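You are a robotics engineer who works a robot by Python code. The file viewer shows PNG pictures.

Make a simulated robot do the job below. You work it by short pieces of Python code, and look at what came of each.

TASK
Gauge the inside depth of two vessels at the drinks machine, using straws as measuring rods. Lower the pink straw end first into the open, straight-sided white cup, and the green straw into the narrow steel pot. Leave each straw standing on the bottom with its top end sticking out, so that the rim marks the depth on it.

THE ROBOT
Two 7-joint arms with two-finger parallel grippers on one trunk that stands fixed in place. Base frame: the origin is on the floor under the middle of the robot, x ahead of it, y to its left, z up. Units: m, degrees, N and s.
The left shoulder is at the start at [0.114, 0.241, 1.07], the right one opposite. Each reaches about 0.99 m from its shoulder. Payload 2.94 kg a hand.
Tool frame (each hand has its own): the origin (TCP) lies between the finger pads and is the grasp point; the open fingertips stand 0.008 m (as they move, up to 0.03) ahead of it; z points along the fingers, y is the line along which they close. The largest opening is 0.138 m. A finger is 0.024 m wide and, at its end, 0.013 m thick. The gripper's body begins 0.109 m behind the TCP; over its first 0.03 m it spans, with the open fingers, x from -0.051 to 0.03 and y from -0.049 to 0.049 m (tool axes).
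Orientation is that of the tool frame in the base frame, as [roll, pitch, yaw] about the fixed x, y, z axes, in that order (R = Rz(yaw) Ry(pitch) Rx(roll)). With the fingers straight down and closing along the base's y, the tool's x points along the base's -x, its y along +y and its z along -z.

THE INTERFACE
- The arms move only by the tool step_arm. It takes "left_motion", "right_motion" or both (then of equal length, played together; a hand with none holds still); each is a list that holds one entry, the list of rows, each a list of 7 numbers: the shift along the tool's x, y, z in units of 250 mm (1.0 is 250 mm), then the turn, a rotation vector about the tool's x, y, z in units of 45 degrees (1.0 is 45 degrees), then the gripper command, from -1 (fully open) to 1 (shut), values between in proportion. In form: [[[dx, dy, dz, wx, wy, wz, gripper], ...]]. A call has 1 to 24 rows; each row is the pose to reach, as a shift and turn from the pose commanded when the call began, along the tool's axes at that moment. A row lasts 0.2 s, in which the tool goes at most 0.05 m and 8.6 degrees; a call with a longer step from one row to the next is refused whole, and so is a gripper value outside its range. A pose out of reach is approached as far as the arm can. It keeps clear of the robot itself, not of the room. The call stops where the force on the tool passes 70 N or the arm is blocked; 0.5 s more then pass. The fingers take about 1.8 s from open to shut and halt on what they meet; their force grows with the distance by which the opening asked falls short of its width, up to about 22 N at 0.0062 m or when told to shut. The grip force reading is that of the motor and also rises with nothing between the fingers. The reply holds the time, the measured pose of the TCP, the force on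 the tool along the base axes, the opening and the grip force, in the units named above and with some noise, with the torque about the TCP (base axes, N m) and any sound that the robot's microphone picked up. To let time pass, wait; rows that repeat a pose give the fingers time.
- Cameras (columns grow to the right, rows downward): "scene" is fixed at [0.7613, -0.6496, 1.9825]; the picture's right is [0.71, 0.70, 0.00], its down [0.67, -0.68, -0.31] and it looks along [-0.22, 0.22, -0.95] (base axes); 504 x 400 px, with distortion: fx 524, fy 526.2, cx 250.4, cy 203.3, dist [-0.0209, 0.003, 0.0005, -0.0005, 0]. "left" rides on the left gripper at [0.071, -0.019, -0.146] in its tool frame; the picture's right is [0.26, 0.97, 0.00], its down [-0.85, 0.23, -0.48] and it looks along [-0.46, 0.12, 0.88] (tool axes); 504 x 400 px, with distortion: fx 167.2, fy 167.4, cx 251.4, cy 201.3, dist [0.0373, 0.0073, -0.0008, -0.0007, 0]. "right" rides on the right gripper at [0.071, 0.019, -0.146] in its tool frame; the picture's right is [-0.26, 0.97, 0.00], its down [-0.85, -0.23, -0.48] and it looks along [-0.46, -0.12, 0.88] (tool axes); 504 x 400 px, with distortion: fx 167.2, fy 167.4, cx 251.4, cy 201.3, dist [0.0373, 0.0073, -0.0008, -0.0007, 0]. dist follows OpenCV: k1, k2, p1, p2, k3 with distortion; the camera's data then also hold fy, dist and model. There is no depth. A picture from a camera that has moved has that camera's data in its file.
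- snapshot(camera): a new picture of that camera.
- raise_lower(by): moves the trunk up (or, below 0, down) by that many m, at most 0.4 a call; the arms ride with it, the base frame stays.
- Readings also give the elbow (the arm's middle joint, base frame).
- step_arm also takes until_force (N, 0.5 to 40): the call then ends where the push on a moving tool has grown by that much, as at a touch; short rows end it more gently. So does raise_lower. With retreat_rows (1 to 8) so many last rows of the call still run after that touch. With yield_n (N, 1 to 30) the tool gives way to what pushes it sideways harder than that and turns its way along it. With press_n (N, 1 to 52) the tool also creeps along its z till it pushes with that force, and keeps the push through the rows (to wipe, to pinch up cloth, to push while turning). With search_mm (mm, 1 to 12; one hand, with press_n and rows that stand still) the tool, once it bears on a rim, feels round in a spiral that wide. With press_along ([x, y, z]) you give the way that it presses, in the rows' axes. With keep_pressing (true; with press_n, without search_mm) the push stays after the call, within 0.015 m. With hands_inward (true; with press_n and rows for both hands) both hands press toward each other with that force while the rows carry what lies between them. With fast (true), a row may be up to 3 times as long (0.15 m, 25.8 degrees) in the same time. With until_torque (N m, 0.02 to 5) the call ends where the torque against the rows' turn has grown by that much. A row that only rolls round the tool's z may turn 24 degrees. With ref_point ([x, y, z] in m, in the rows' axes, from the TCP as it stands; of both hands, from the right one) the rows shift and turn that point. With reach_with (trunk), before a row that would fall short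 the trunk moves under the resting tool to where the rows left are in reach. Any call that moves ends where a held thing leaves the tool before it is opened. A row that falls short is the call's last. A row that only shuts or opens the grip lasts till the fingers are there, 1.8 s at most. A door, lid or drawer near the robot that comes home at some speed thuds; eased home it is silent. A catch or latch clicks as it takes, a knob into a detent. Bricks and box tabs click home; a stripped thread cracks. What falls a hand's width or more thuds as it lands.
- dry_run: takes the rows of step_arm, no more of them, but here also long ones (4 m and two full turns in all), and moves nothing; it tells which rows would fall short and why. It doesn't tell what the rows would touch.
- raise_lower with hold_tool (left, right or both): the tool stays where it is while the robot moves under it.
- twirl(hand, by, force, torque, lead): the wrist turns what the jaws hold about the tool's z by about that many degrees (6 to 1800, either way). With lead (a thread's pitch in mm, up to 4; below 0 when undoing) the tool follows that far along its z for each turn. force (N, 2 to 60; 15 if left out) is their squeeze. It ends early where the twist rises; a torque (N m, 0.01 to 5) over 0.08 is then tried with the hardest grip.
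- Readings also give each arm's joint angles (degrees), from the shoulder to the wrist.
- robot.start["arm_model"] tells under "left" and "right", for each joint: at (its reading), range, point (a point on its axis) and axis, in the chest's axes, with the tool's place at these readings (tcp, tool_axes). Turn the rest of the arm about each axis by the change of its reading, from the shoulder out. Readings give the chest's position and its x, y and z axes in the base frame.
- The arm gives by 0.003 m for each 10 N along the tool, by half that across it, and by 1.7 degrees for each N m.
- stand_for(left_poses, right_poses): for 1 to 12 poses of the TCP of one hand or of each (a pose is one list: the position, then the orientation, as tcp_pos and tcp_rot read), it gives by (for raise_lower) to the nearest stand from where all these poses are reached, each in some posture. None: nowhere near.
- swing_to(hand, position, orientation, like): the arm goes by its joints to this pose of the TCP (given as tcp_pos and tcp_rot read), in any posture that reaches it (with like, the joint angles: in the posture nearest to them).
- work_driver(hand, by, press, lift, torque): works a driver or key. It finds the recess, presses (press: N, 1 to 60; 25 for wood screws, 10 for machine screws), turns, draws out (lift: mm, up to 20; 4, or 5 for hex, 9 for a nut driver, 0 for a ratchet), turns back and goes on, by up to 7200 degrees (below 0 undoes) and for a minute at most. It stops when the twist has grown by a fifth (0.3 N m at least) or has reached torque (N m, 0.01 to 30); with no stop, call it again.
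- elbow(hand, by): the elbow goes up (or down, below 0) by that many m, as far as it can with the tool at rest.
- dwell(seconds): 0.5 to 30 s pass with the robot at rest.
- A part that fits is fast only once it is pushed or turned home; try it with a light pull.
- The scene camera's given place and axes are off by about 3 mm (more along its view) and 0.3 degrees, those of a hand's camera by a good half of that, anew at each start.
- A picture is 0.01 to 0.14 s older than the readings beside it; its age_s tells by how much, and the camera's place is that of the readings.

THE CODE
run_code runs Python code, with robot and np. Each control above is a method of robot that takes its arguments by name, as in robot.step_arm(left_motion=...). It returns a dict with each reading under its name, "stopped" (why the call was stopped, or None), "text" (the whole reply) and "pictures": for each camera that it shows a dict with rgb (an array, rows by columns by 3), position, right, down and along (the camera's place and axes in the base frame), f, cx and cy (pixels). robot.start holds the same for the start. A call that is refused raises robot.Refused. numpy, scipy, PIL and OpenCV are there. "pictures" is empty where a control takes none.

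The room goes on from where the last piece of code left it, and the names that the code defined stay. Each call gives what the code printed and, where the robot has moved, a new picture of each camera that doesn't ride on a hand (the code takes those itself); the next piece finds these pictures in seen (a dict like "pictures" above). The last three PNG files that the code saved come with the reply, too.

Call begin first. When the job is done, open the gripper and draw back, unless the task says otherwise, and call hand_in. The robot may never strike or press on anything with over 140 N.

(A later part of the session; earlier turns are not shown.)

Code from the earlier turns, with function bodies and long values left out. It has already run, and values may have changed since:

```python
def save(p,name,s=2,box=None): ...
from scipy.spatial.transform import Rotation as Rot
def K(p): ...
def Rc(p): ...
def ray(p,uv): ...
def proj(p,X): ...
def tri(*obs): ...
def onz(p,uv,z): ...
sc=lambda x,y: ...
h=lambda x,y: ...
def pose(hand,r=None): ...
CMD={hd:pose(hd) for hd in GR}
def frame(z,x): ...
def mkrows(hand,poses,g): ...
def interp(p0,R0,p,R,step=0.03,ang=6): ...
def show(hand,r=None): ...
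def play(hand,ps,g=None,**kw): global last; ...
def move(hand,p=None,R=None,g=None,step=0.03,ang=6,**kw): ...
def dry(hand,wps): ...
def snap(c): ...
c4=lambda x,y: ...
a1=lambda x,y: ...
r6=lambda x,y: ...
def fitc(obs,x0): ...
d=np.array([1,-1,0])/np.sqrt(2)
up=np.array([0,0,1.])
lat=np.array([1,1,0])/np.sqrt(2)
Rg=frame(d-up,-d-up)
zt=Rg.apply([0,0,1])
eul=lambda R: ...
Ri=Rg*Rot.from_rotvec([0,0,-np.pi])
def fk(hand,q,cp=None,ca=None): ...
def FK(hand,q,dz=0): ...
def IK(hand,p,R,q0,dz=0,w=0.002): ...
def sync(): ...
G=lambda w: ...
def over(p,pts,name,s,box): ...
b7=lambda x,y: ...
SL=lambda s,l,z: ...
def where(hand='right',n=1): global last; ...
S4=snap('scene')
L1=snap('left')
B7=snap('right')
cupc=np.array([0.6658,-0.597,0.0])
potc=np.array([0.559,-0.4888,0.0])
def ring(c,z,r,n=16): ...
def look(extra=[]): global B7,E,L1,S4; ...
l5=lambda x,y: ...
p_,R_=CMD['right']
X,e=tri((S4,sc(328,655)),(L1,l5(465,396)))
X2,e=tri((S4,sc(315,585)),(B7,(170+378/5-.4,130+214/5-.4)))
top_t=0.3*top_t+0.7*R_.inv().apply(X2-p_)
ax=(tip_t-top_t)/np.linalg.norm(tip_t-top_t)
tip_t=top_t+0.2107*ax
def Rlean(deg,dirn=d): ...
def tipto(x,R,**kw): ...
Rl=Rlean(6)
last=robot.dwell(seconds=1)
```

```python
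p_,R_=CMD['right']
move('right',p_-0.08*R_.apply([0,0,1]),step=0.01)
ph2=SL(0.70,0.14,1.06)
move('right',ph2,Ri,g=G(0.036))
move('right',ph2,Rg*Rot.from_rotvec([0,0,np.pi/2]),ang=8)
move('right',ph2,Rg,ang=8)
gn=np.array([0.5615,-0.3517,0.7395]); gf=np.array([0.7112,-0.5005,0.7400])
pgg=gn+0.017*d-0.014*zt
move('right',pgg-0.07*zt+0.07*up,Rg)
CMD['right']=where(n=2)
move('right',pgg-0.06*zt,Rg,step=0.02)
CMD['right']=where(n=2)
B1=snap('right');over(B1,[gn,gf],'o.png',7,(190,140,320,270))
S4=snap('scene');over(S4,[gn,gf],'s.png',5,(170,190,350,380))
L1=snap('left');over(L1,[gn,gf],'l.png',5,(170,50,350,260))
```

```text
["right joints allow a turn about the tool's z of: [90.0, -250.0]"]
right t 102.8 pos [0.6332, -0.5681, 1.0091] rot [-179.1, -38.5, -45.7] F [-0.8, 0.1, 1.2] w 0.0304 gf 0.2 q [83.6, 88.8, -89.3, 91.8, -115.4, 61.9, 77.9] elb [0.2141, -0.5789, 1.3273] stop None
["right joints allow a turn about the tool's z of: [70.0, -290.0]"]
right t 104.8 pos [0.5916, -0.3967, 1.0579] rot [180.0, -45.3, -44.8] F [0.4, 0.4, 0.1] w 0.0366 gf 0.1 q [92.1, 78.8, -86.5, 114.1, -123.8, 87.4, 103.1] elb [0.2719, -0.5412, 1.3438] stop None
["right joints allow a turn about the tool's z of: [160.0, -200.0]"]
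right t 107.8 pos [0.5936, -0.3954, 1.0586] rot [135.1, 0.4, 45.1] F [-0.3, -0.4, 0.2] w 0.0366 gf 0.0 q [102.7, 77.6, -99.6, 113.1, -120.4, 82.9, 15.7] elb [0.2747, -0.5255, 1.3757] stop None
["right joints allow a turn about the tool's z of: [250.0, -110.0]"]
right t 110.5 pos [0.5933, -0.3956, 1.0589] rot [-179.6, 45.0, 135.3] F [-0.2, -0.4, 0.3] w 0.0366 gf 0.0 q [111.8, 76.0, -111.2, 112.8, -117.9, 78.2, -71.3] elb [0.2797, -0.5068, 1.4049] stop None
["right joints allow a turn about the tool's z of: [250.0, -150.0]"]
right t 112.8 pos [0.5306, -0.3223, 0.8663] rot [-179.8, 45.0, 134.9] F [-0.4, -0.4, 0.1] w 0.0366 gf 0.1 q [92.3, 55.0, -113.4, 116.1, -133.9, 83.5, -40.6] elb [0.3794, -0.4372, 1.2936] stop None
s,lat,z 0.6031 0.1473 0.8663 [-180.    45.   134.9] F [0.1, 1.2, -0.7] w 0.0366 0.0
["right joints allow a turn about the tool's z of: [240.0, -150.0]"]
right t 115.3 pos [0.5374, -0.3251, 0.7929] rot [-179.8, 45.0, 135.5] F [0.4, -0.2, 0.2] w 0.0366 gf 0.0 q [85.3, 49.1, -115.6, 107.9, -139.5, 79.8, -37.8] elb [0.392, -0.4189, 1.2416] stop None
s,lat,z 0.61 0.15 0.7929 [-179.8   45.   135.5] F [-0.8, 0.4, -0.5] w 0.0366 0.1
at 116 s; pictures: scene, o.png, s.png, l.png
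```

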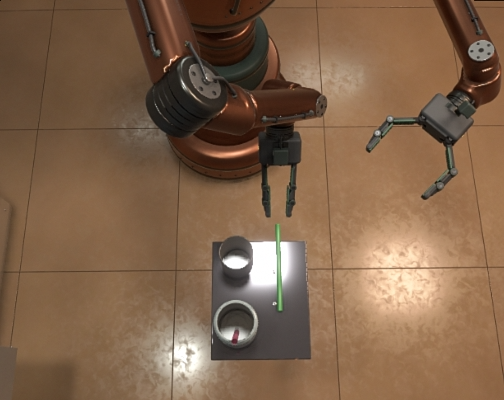

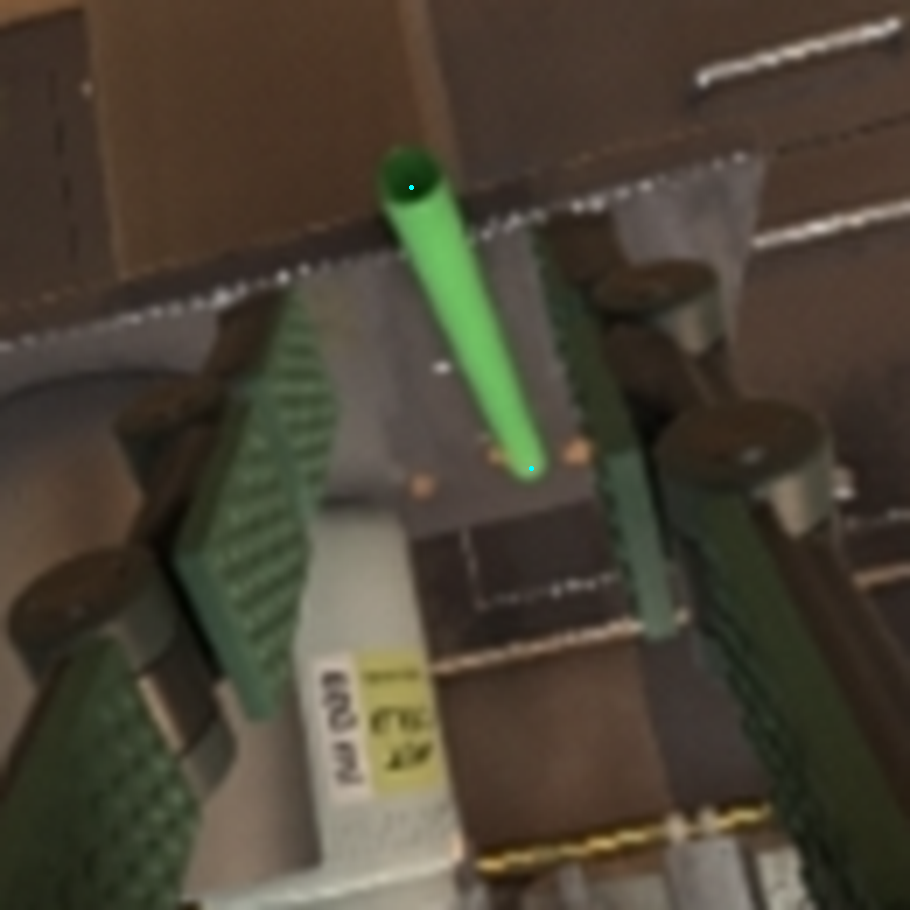

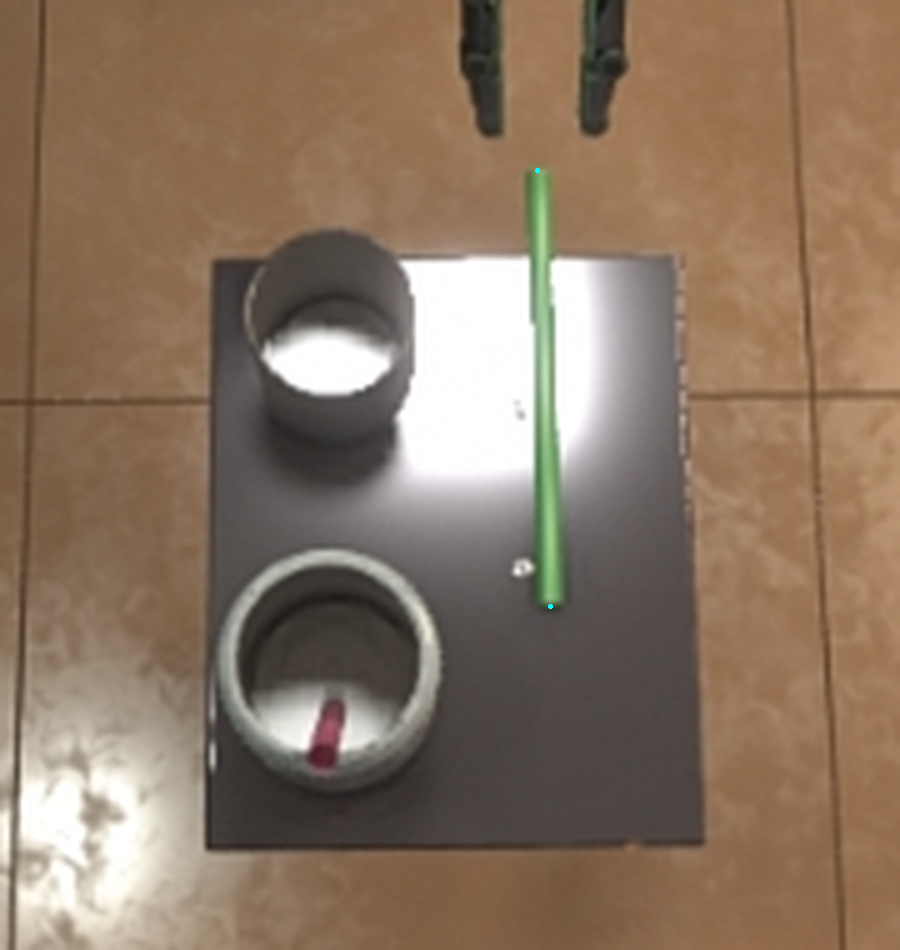

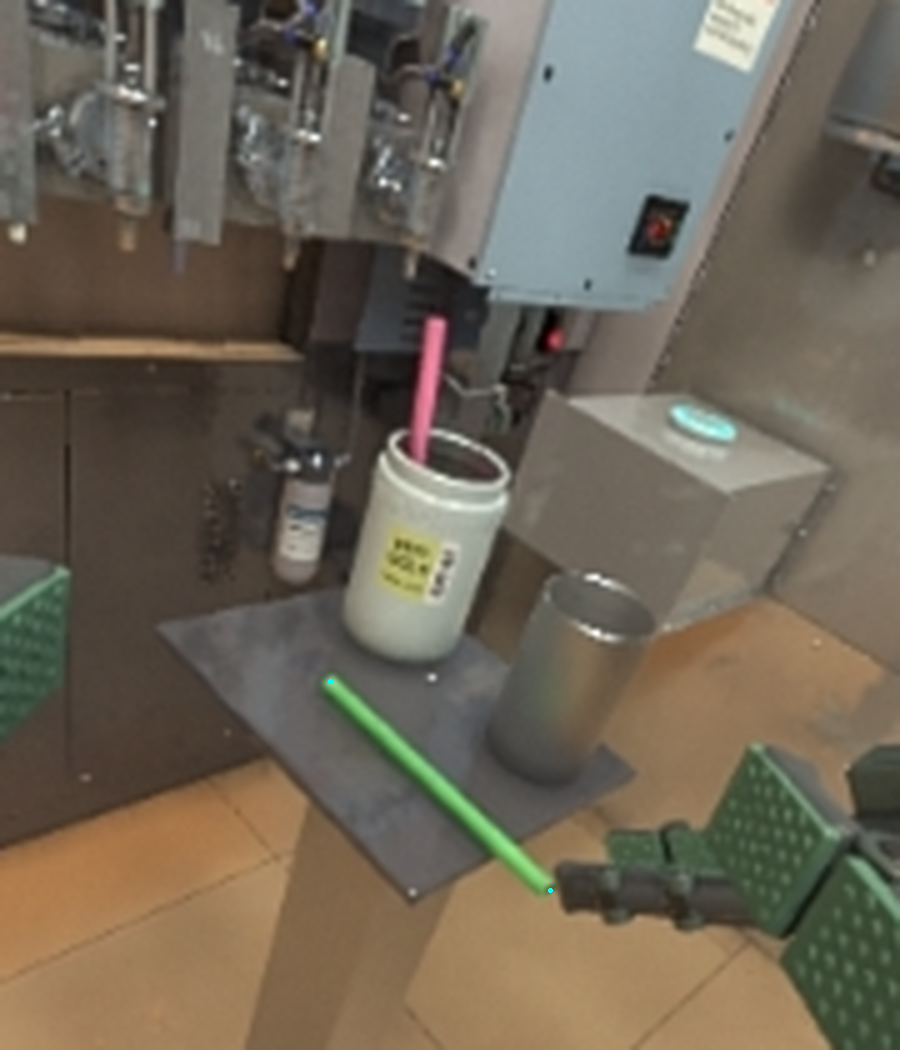

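```python
move('right',pgg-0.001*up,Rg,step=0.01,until_force=4)
where(n=2)
B1=snap('right');over(B1,[gn,gf],'o.png',7,(190,140,320,270))
S4=snap('scene');over(S4,[gn,gf],'s.png',5,(170,190,350,380))
```

```text
["right joints allow a turn about the tool's z of: [240.0, -150.0]"]
right t 119.3 pos [0.5648, -0.3562, 0.7487] rot [-179.7, 44.9, 134.9] F [-0.4, -0.4, 0.0] w 0.0366 gf 0.0 q [80.9, 48.4, -116.5, 98.5, -142.2, 72.9, -40.2] elb [0.3911, -0.4241, 1.2153] stop None
s,lat,z 0.6512 0.1476 0.7488 [-179.7   44.9  135. ] F [0.2, 0.4, 0.1] w 0.0366 0.0
at 120 s; pictures: scene, o.png, s.png
```

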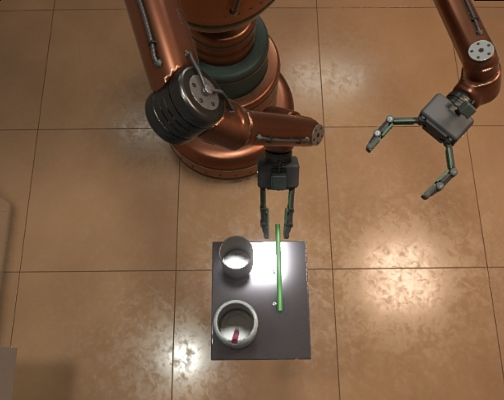

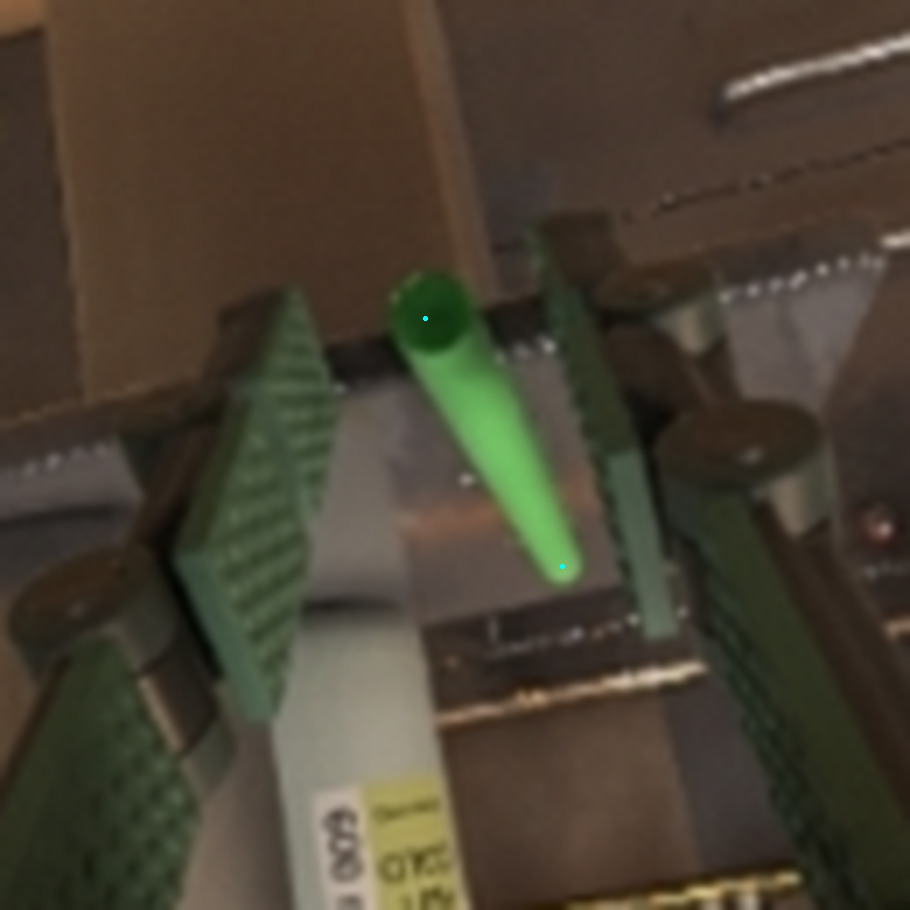

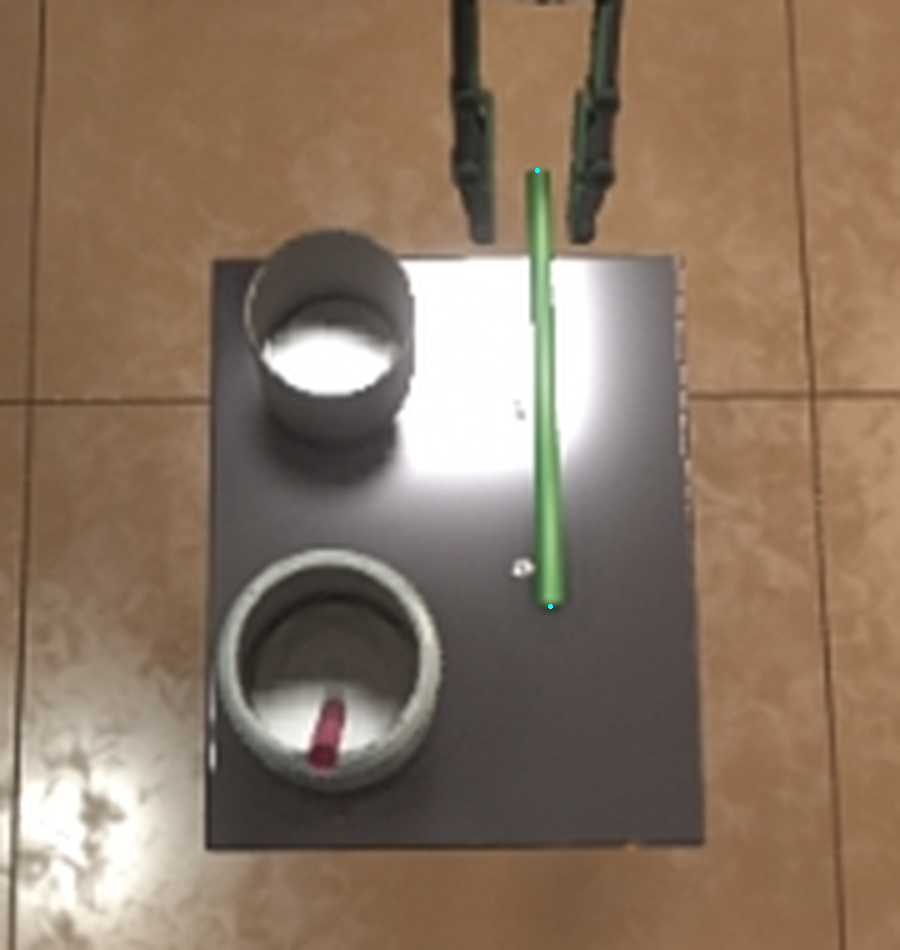

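```python
move('right',CMD['right'][0]+0.001*lat+0.001*d,g=G(0.018))
move('right',g=G(0.0085))
pgr,Rgr=where(n=3)
tip_t=Rgr.inv().apply(gf-pgr); top_t=Rgr.inv().apply(gn-pgr); print(tip_t,top_t)
move('right',CMD['right'][0]+[0,0,0.03],step=0.006)
look();
```

```text
["right joints allow a turn about the tool's z of: [240.0, -150.0]"]
right t 121.1 pos [0.5668, -0.3568, 0.7486] rot [-179.7, 44.9, 135.0] F [0.2, 0.5, -0.4] w 0.0183 gf 0.1 q [80.9, 48.3, -116.4, 98.1, -142.1, 72.7, -40.5] elb [0.3888, -0.4252, 1.2155] stop None
["right joints allow a turn about the tool's z of: [240.0, -150.0]"]
right t 122.1 pos [0.5671, -0.3569, 0.7482] rot [-179.7, 44.9, 135.0] F [0.6, 0.2, -0.9] w 0.0122 gf 8.8 q [80.9, 48.3, -116.4, 98.0, -142.1, 72.6, -40.5] elb [0.3888, -0.4252, 1.2155] stop None
s,lat,z 0.6527 0.1484 0.7489 [-179.7   44.9  135. ] F [0.6, -0.4, -0.4] w 0.0122 8.6
[-0.13831946  0.00137675  0.15039692] [ 1.15437374e-02 -3.78880984e-05  1.76717665e-03]
["right joints allow a turn about the tool's z of: [250.0, -150.0]"]
right t 125.4 pos [0.5653, -0.3575, 0.7784] rot [-179.7, 44.7, 134.9] F [-0.1, -1.2, 1.1] w 0.0122 gf 8.8 q [84.0, 51.0, -116.1, 101.9, -140.3, 73.9, -41.8] elb [0.3855, -0.4326, 1.2407] stop None
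s,lat,z 0.6527 0.1469 0.7784 [-179.8   44.9  134.9] F [0.5, -0.4, 1.2] w 0.0122 8.6
top [ 0.5605 -0.3527  0.769 ] tip [ 0.7101 -0.5016  0.7695]
at 126 s; pictures: scene, l.png, o.png, s.png
```

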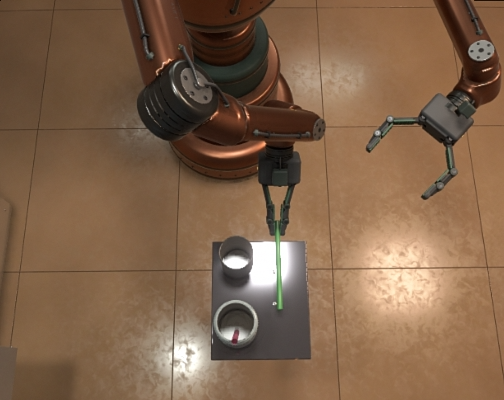

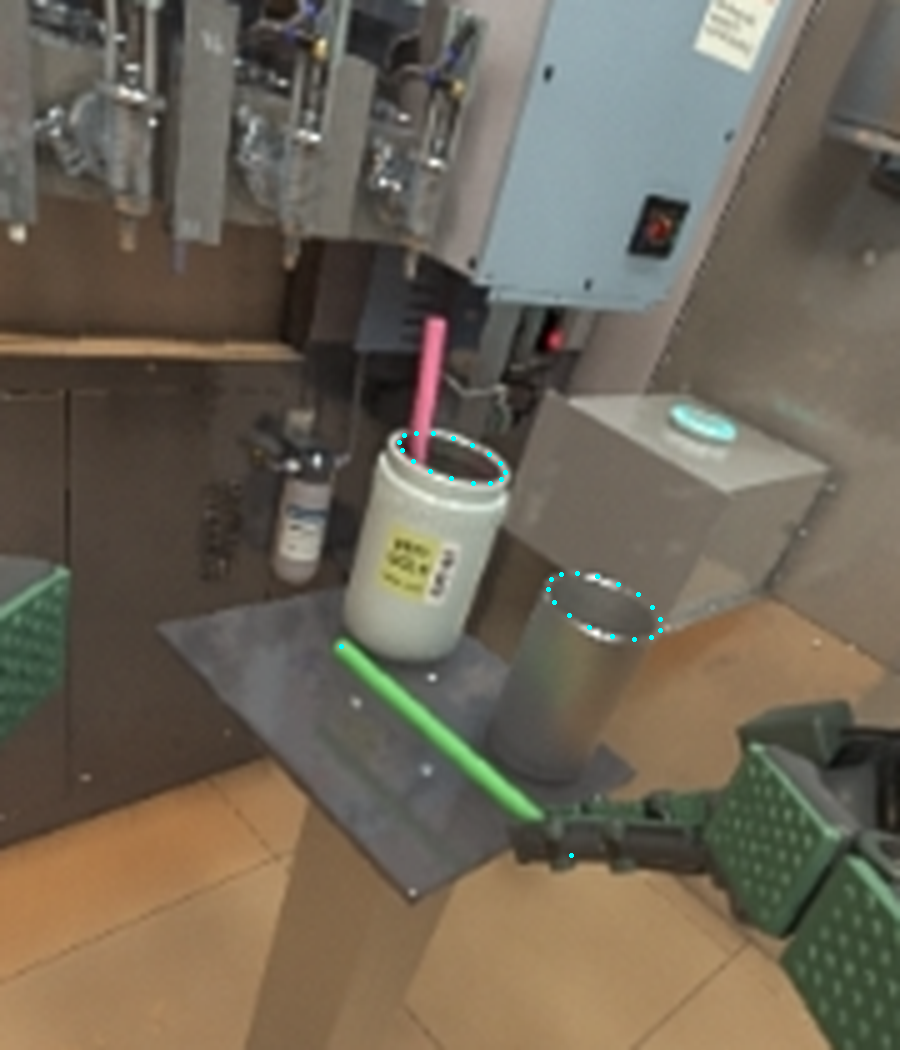

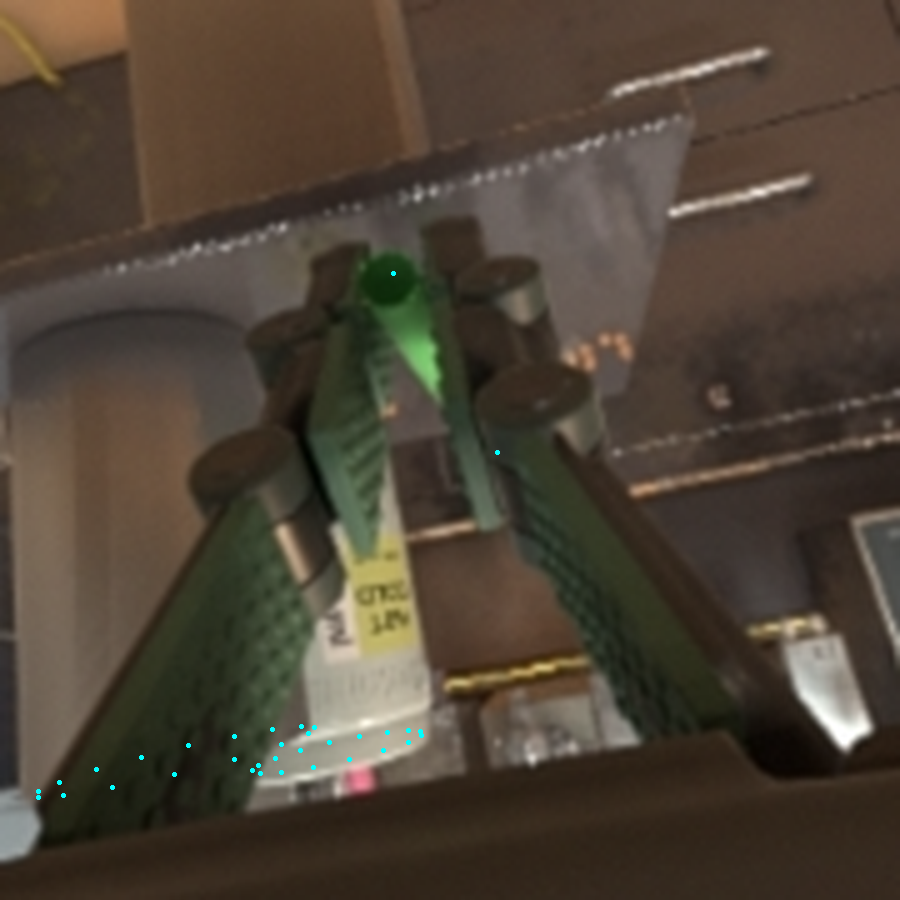

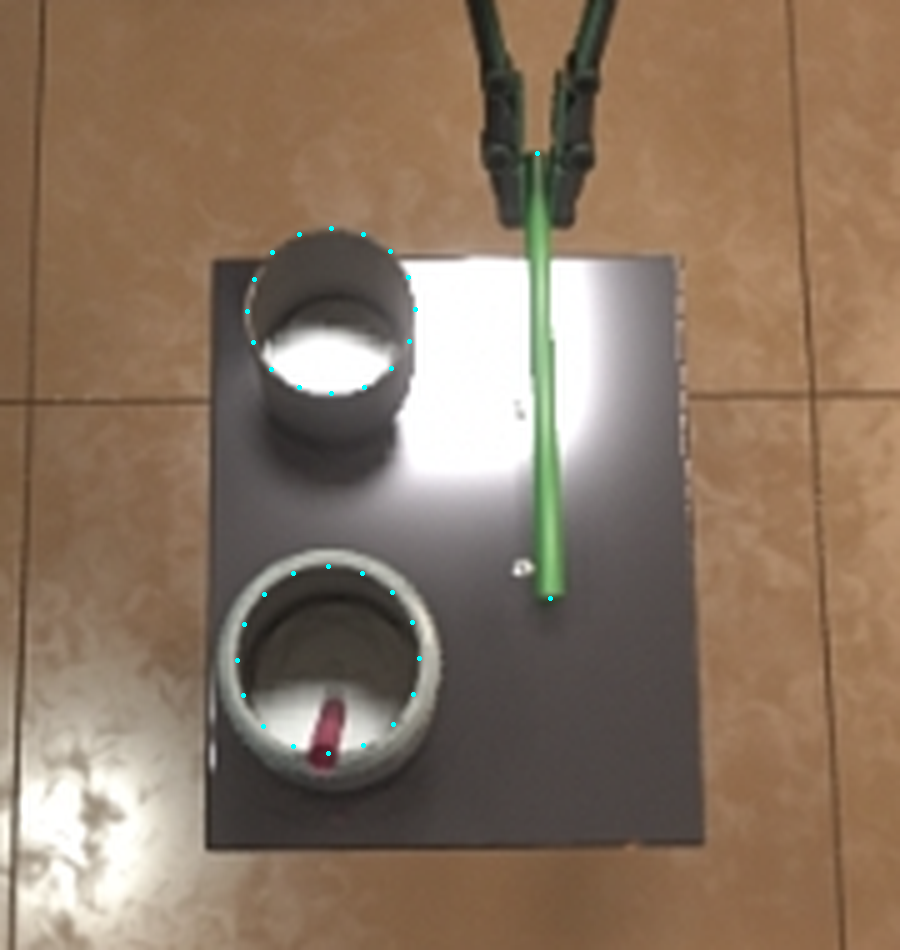

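```python
ph=SL(0.70,0.14,1.125)
move('right',SL(0.66,0.147,0.93),Rg,step=0.02)
move('right',ph,Rg,step=0.025)
move('right',ph,Rg*Rot.from_rotvec([0,0,np.pi/2]),ang=6)
move('right',ph,Ri,ang=6)
CMD['right']=where(n=2)
ax=(tip_t-top_t)/np.linalg.norm(tip_t-top_t)
tipto(potc+[0,0,0.895],Rlean(0),step=0.015)
CMD['right']=look()
```

```text
["right joints allow a turn about the tool's z of: [270.0, -140.0]"]
right t 128.6 pos [0.5683, -0.3638, 0.9294] rot [-179.8, 44.8, 135.0] F [0.2, 0.1, 0.3] w 0.0122 gf 9.1 q [99.9, 64.2, -114.5, 114.2, -128.8, 77.4, -52.3] elb [0.3399, -0.473, 1.3481] stop None
["right joints allow a turn about the tool's z of: [260.0, -100.0]"]
right t 130.8 pos [0.5936, -0.3997, 1.1247] rot [-179.9, 44.8, 135.0] F [0.2, 0.2, 0.3] w 0.0122 gf 8.2 q [119.0, 79.3, -110.6, 111.5, -111.8, 80.9, -78.9] elb [0.2527, -0.5172, 1.424] stop None
["right joints allow a turn about the tool's z of: [170.0, -190.0]"]
right t 134.5 pos [0.5929, -0.3969, 1.125] rot [134.9, 0.0, 45.0] F [-0.2, -0.6, 0.2] w 0.0122 gf 9.0 q [112.9, 80.6, -102.2, 112.2, -113.8, 84.5, 10.0] elb [0.2534, -0.5275, 1.4065] stop None
["right joints allow a turn about the tool's z of: [80.0, -280.0]"]
right t 138.1 pos [0.5927, -0.3967, 1.1251] rot [179.7, -45.2, -45.2] F [0.3, 0.0, 0.1] w 0.0122 gf 9.2 q [105.6, 81.1, -92.9, 112.3, -115.7, 88.3, 98.5] elb [0.2583, -0.5363, 1.3872] stop None
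s,lat,z 0.6997 0.1389 1.1255 [179.7 -45.3 -45. ] F [-0.3, 0.2, -0.2] w 0.0122 8.8
["right joints allow a turn about the tool's z of: [80.0, -270.0]"]
right t 141.0 pos [0.5521, -0.4841, 1.0974] rot [-179.4, -45.0, -45.4] F [-0.3, 0.7, -0.2] w 0.0122 gf 8.3 q [103.5, 95.7, -97.8, 117.9, -119.6, 78.6, 93.2] elb [0.17, -0.5771, 1.3775] stop None
s,lat,z 0.7327 0.0483 1.0978 [-179.4  -45.1  -45.4] F [0.6, 0.0, -0.4] w 0.0122 8.7
top [ 0.5589 -0.4906  1.1047] tip [ 0.5587 -0.4901  0.8936]
at 142 s; pictures: scene, l.png, o.png, s.png
```

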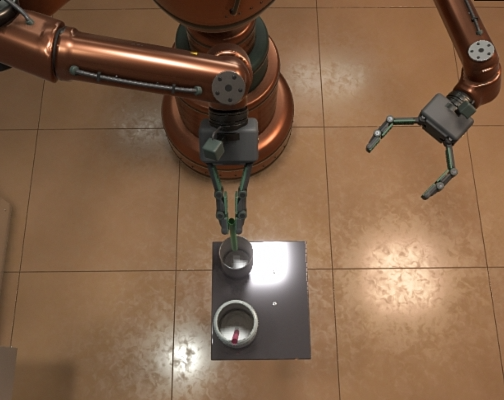

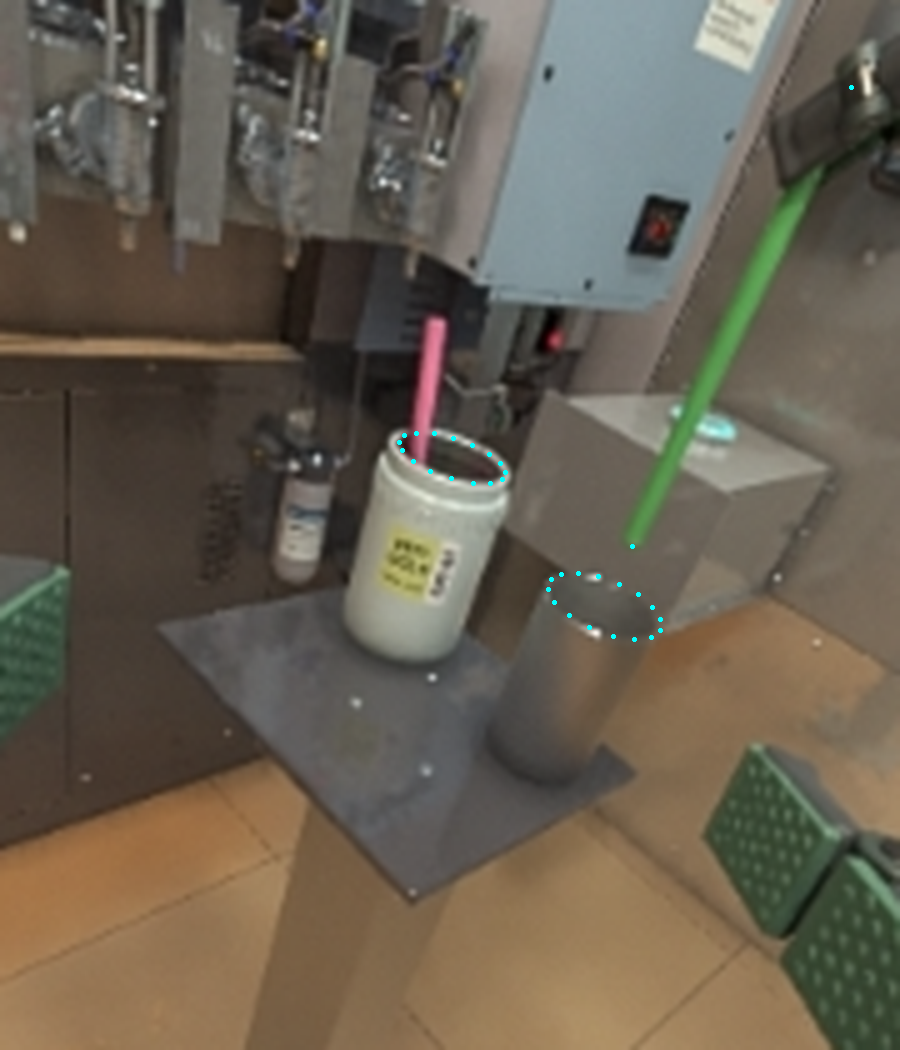

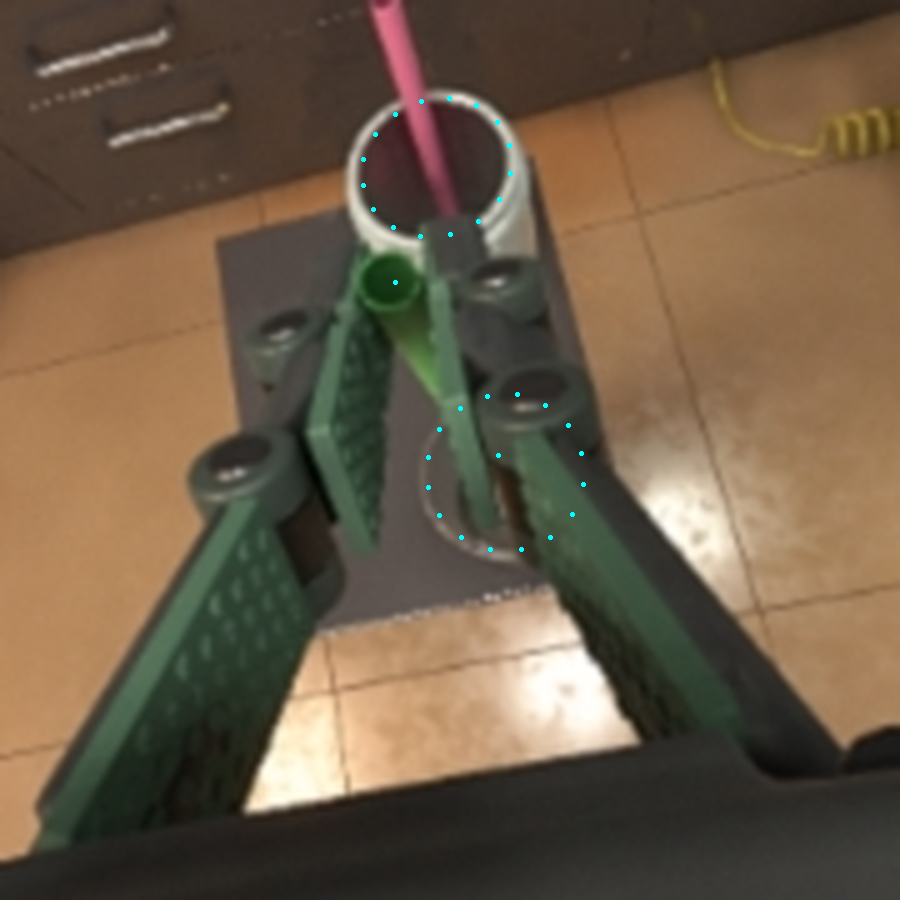

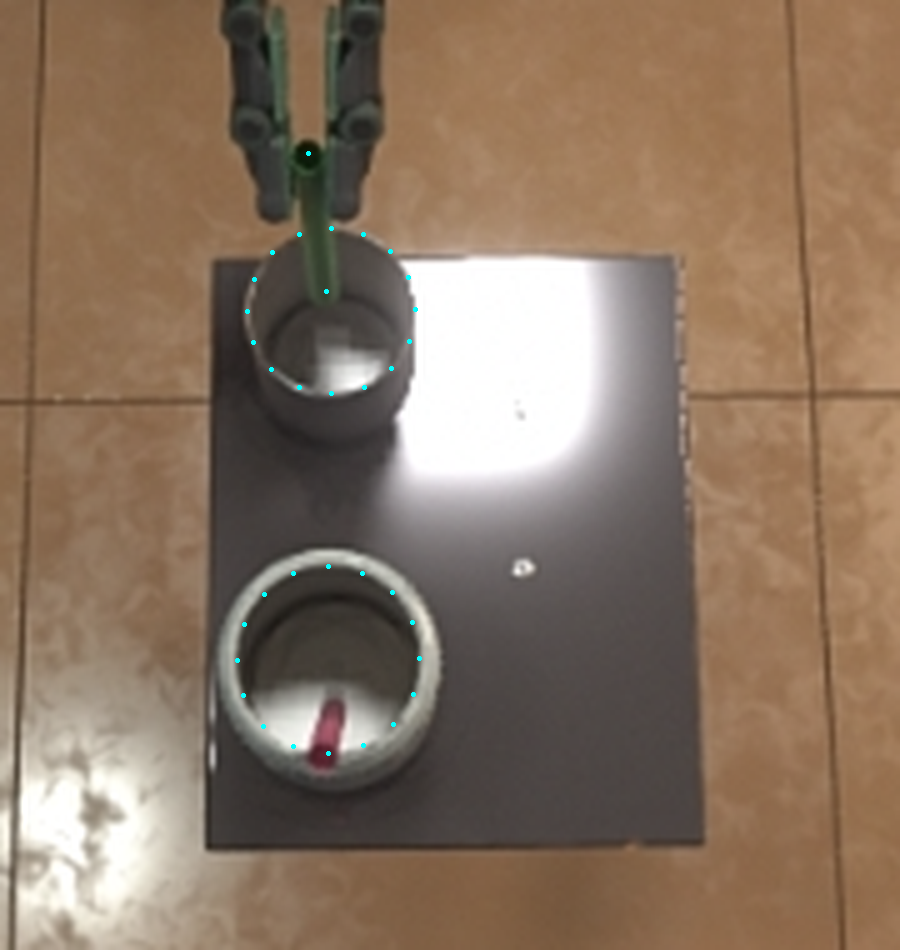

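```python
potc=np.array([0.5593,-0.4882,0])
ok=tipto(potc+[0,0,0.83],Rlean(0),step=0.01,until_force=3)
ok=ok and tipto(potc+0.003*d+[0,0,0.78],Rlean(4),step=0.01,until_force=3)
Rl=Rlean(6)
ok=ok and tipto(potc+0.011*d+[0,0,0.748],Rl,step=0.004,until_force=3)
if ok:
    CMD['right']=look()
    tipto(potc+0.0115*d+[0,0,0.726],Rl,step=0.001,until_force=2.5)
look();
```

```text
["right joints allow a turn about the tool's z of: [70.0, -280.0]"]
right t 145.0 pos [0.5519, -0.4787, 1.0361] rot [-179.4, -45.1, -45.4] F [-0.1, 0.1, -0.2] w 0.0122 gf 8.8 q [96.7, 91.9, -99.1, 118.8, -126.0, 76.0, 101.1] elb [0.2001, -0.5772, 1.3601] stop None
["right joints allow a turn about the tool's z of: [70.0, -280.0]"]
right t 147.6 pos [0.564, -0.4927, 0.9867] rot [-179.4, -41.1, -45.2] F [-0.1, 0.2, -0.4] w 0.0122 gf 9.3 q [91.3, 89.5, -99.8, 112.7, -125.4, 69.2, 99.7] elb [0.2119, -0.573, 1.3428] stop None
["right joints allow a turn about the tool's z of: [80.0, -280.0]"]
right t 149.8 pos [0.5757, -0.5026, 0.9534] rot [-179.5, -39.3, -45.4] F [-0.4, -0.2, 0.0] w 0.0122 gf 8.7 q [87.8, 87.4, -100.1, 108.1, -125.6, 65.2, 99.0] elb [0.2238, -0.5731, 1.3313] stop None
s,lat,z 0.7623 0.0517 0.9536 [-179.4  -39.5  -45.2] F [-0.2, 0.4, 0.1] w 0.0122 8.7
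top [ 0.5827 -0.5096  0.9596] tip [ 0.5679 -0.4946  0.7496]
["right joints allow a turn about the tool's z of: [80.0, -290.0]", "stopped in row 18 (right hand): the force on the tool changed by as much as was asked; the commanded pose now lies on the row's line, as far along as the tool got"]
!! short/stopped stopped in row 18 (right hand): the force on the tool changed by as much as was asked; the commanded pose now lies on the row's line, as far along as the tool got [-0.00142842  0.00011163  0.00851642]
right t 155.0 pos [0.5745, -0.5047, 0.9385] rot [-179.4, -39.1, -45.5] F [-0.5, -0.8, 1.5] w 0.0122 gf 8.6 q [86.1, 86.6, -100.1, 107.2, -126.4, 63.8, 99.8] elb [0.2259, -0.5706, 1.3218] stop stopped in row 18 (right hand): the force on the tool changed by as much as was asked; the commanded pose now lies on the row's line, as far along as the tool got
s,lat,z 0.7631 0.0494 0.9384 [-179.4  -39.1  -45.5] F [1.1, -0.1, 1.7] w 0.0122 8.6
top [ 0.5816 -0.5118  0.9443] tip [ 0.5659 -0.4957  0.7344]
at 156 s; pictures: scene, l.png, o.png, s.png
```

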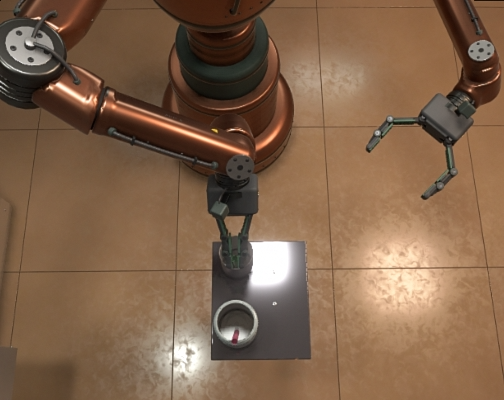

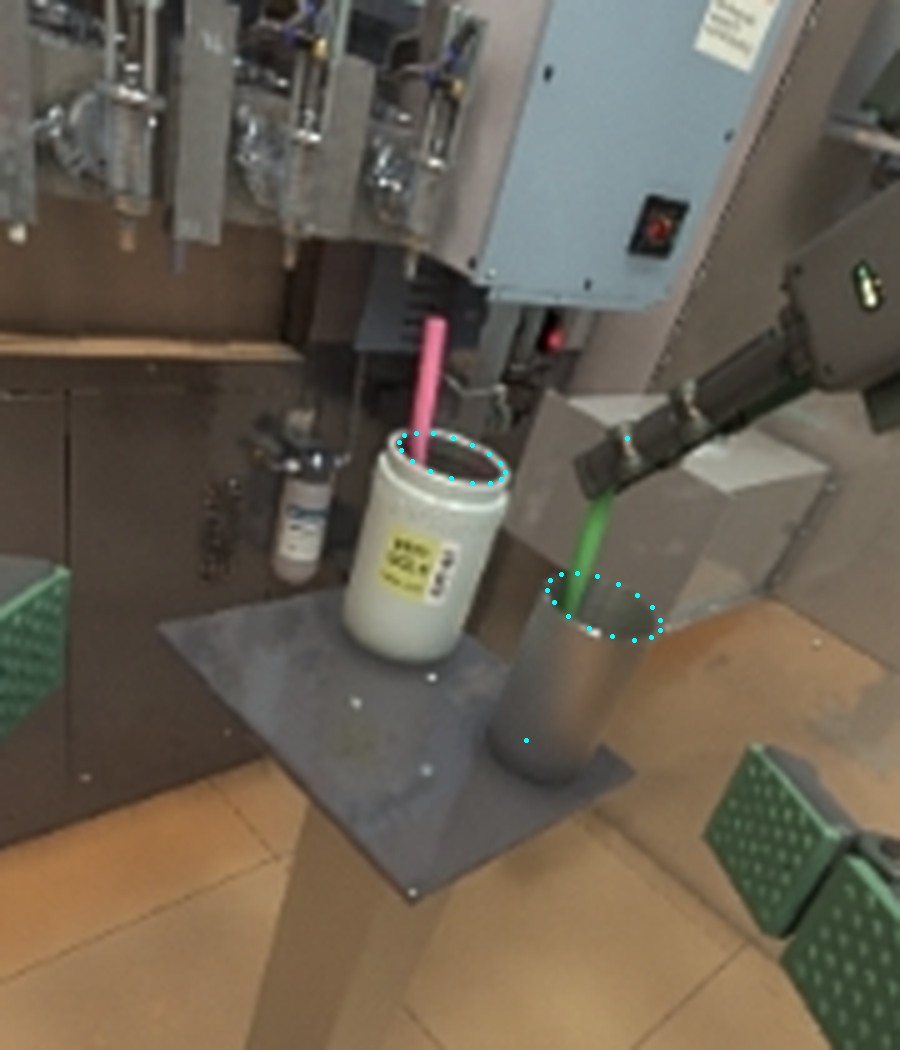

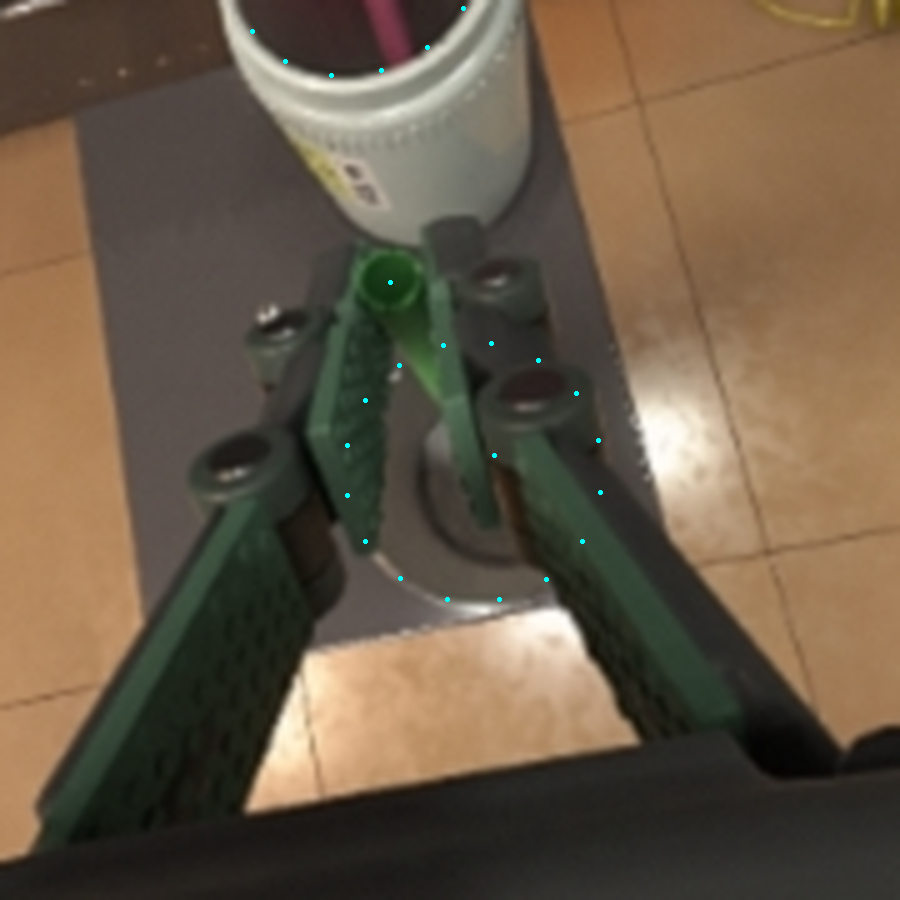

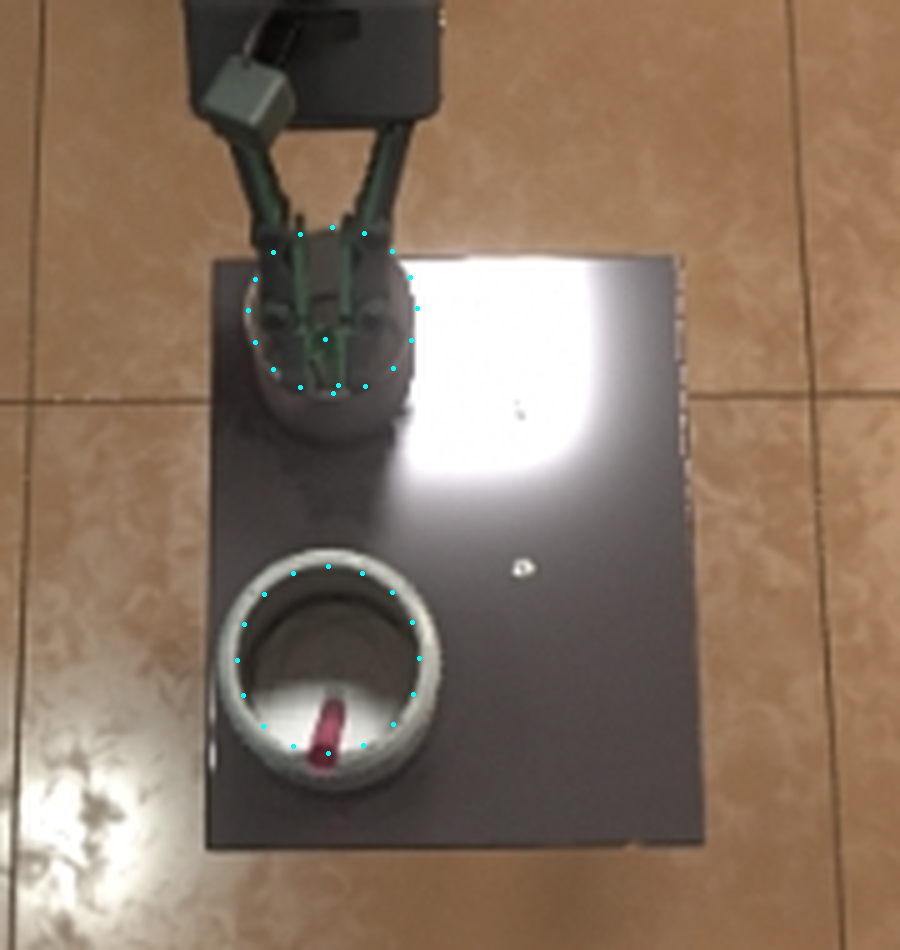

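```python
move('right',g=G(0.016))
last=robot.dwell(seconds=1)
move('right',g=G(0.034))
look();
```

```text
["right joints allow a turn about the tool's z of: [80.0, -290.0]"]
right t 156.3 pos [0.5739, -0.5047, 0.9388] rot [-179.4, -38.9, -45.4] F [0.2, 0.0, 0.5] w 0.0161 gf 0.1 q [86.1, 86.6, -100.1, 107.3, -126.5, 63.9, 99.9] elb [0.2259, -0.5706, 1.3218] stop None
["right joints allow a turn about the tool's z of: [80.0, -290.0]"]
right t 158.3 pos [0.5743, -0.5047, 0.9393] rot [-179.4, -38.9, -45.4] F [0.3, 1.3, -0.8] w 0.0343 gf 0.1 q [86.1, 86.6, -100.1, 107.2, -126.3, 63.9, 99.7] elb [0.2259, -0.5706, 1.3218] stop None
s,lat,z 0.763 0.0491 0.9393 [-179.4  -38.9  -45.4] F [-0.4, -0.6, 0.2] w 0.0343 0.1
top [ 0.5813 -0.5119  0.9452] tip [ 0.5651 -0.4953  0.7354]
at 159 s; pictures: scene, l.png, o.png, s.png
```

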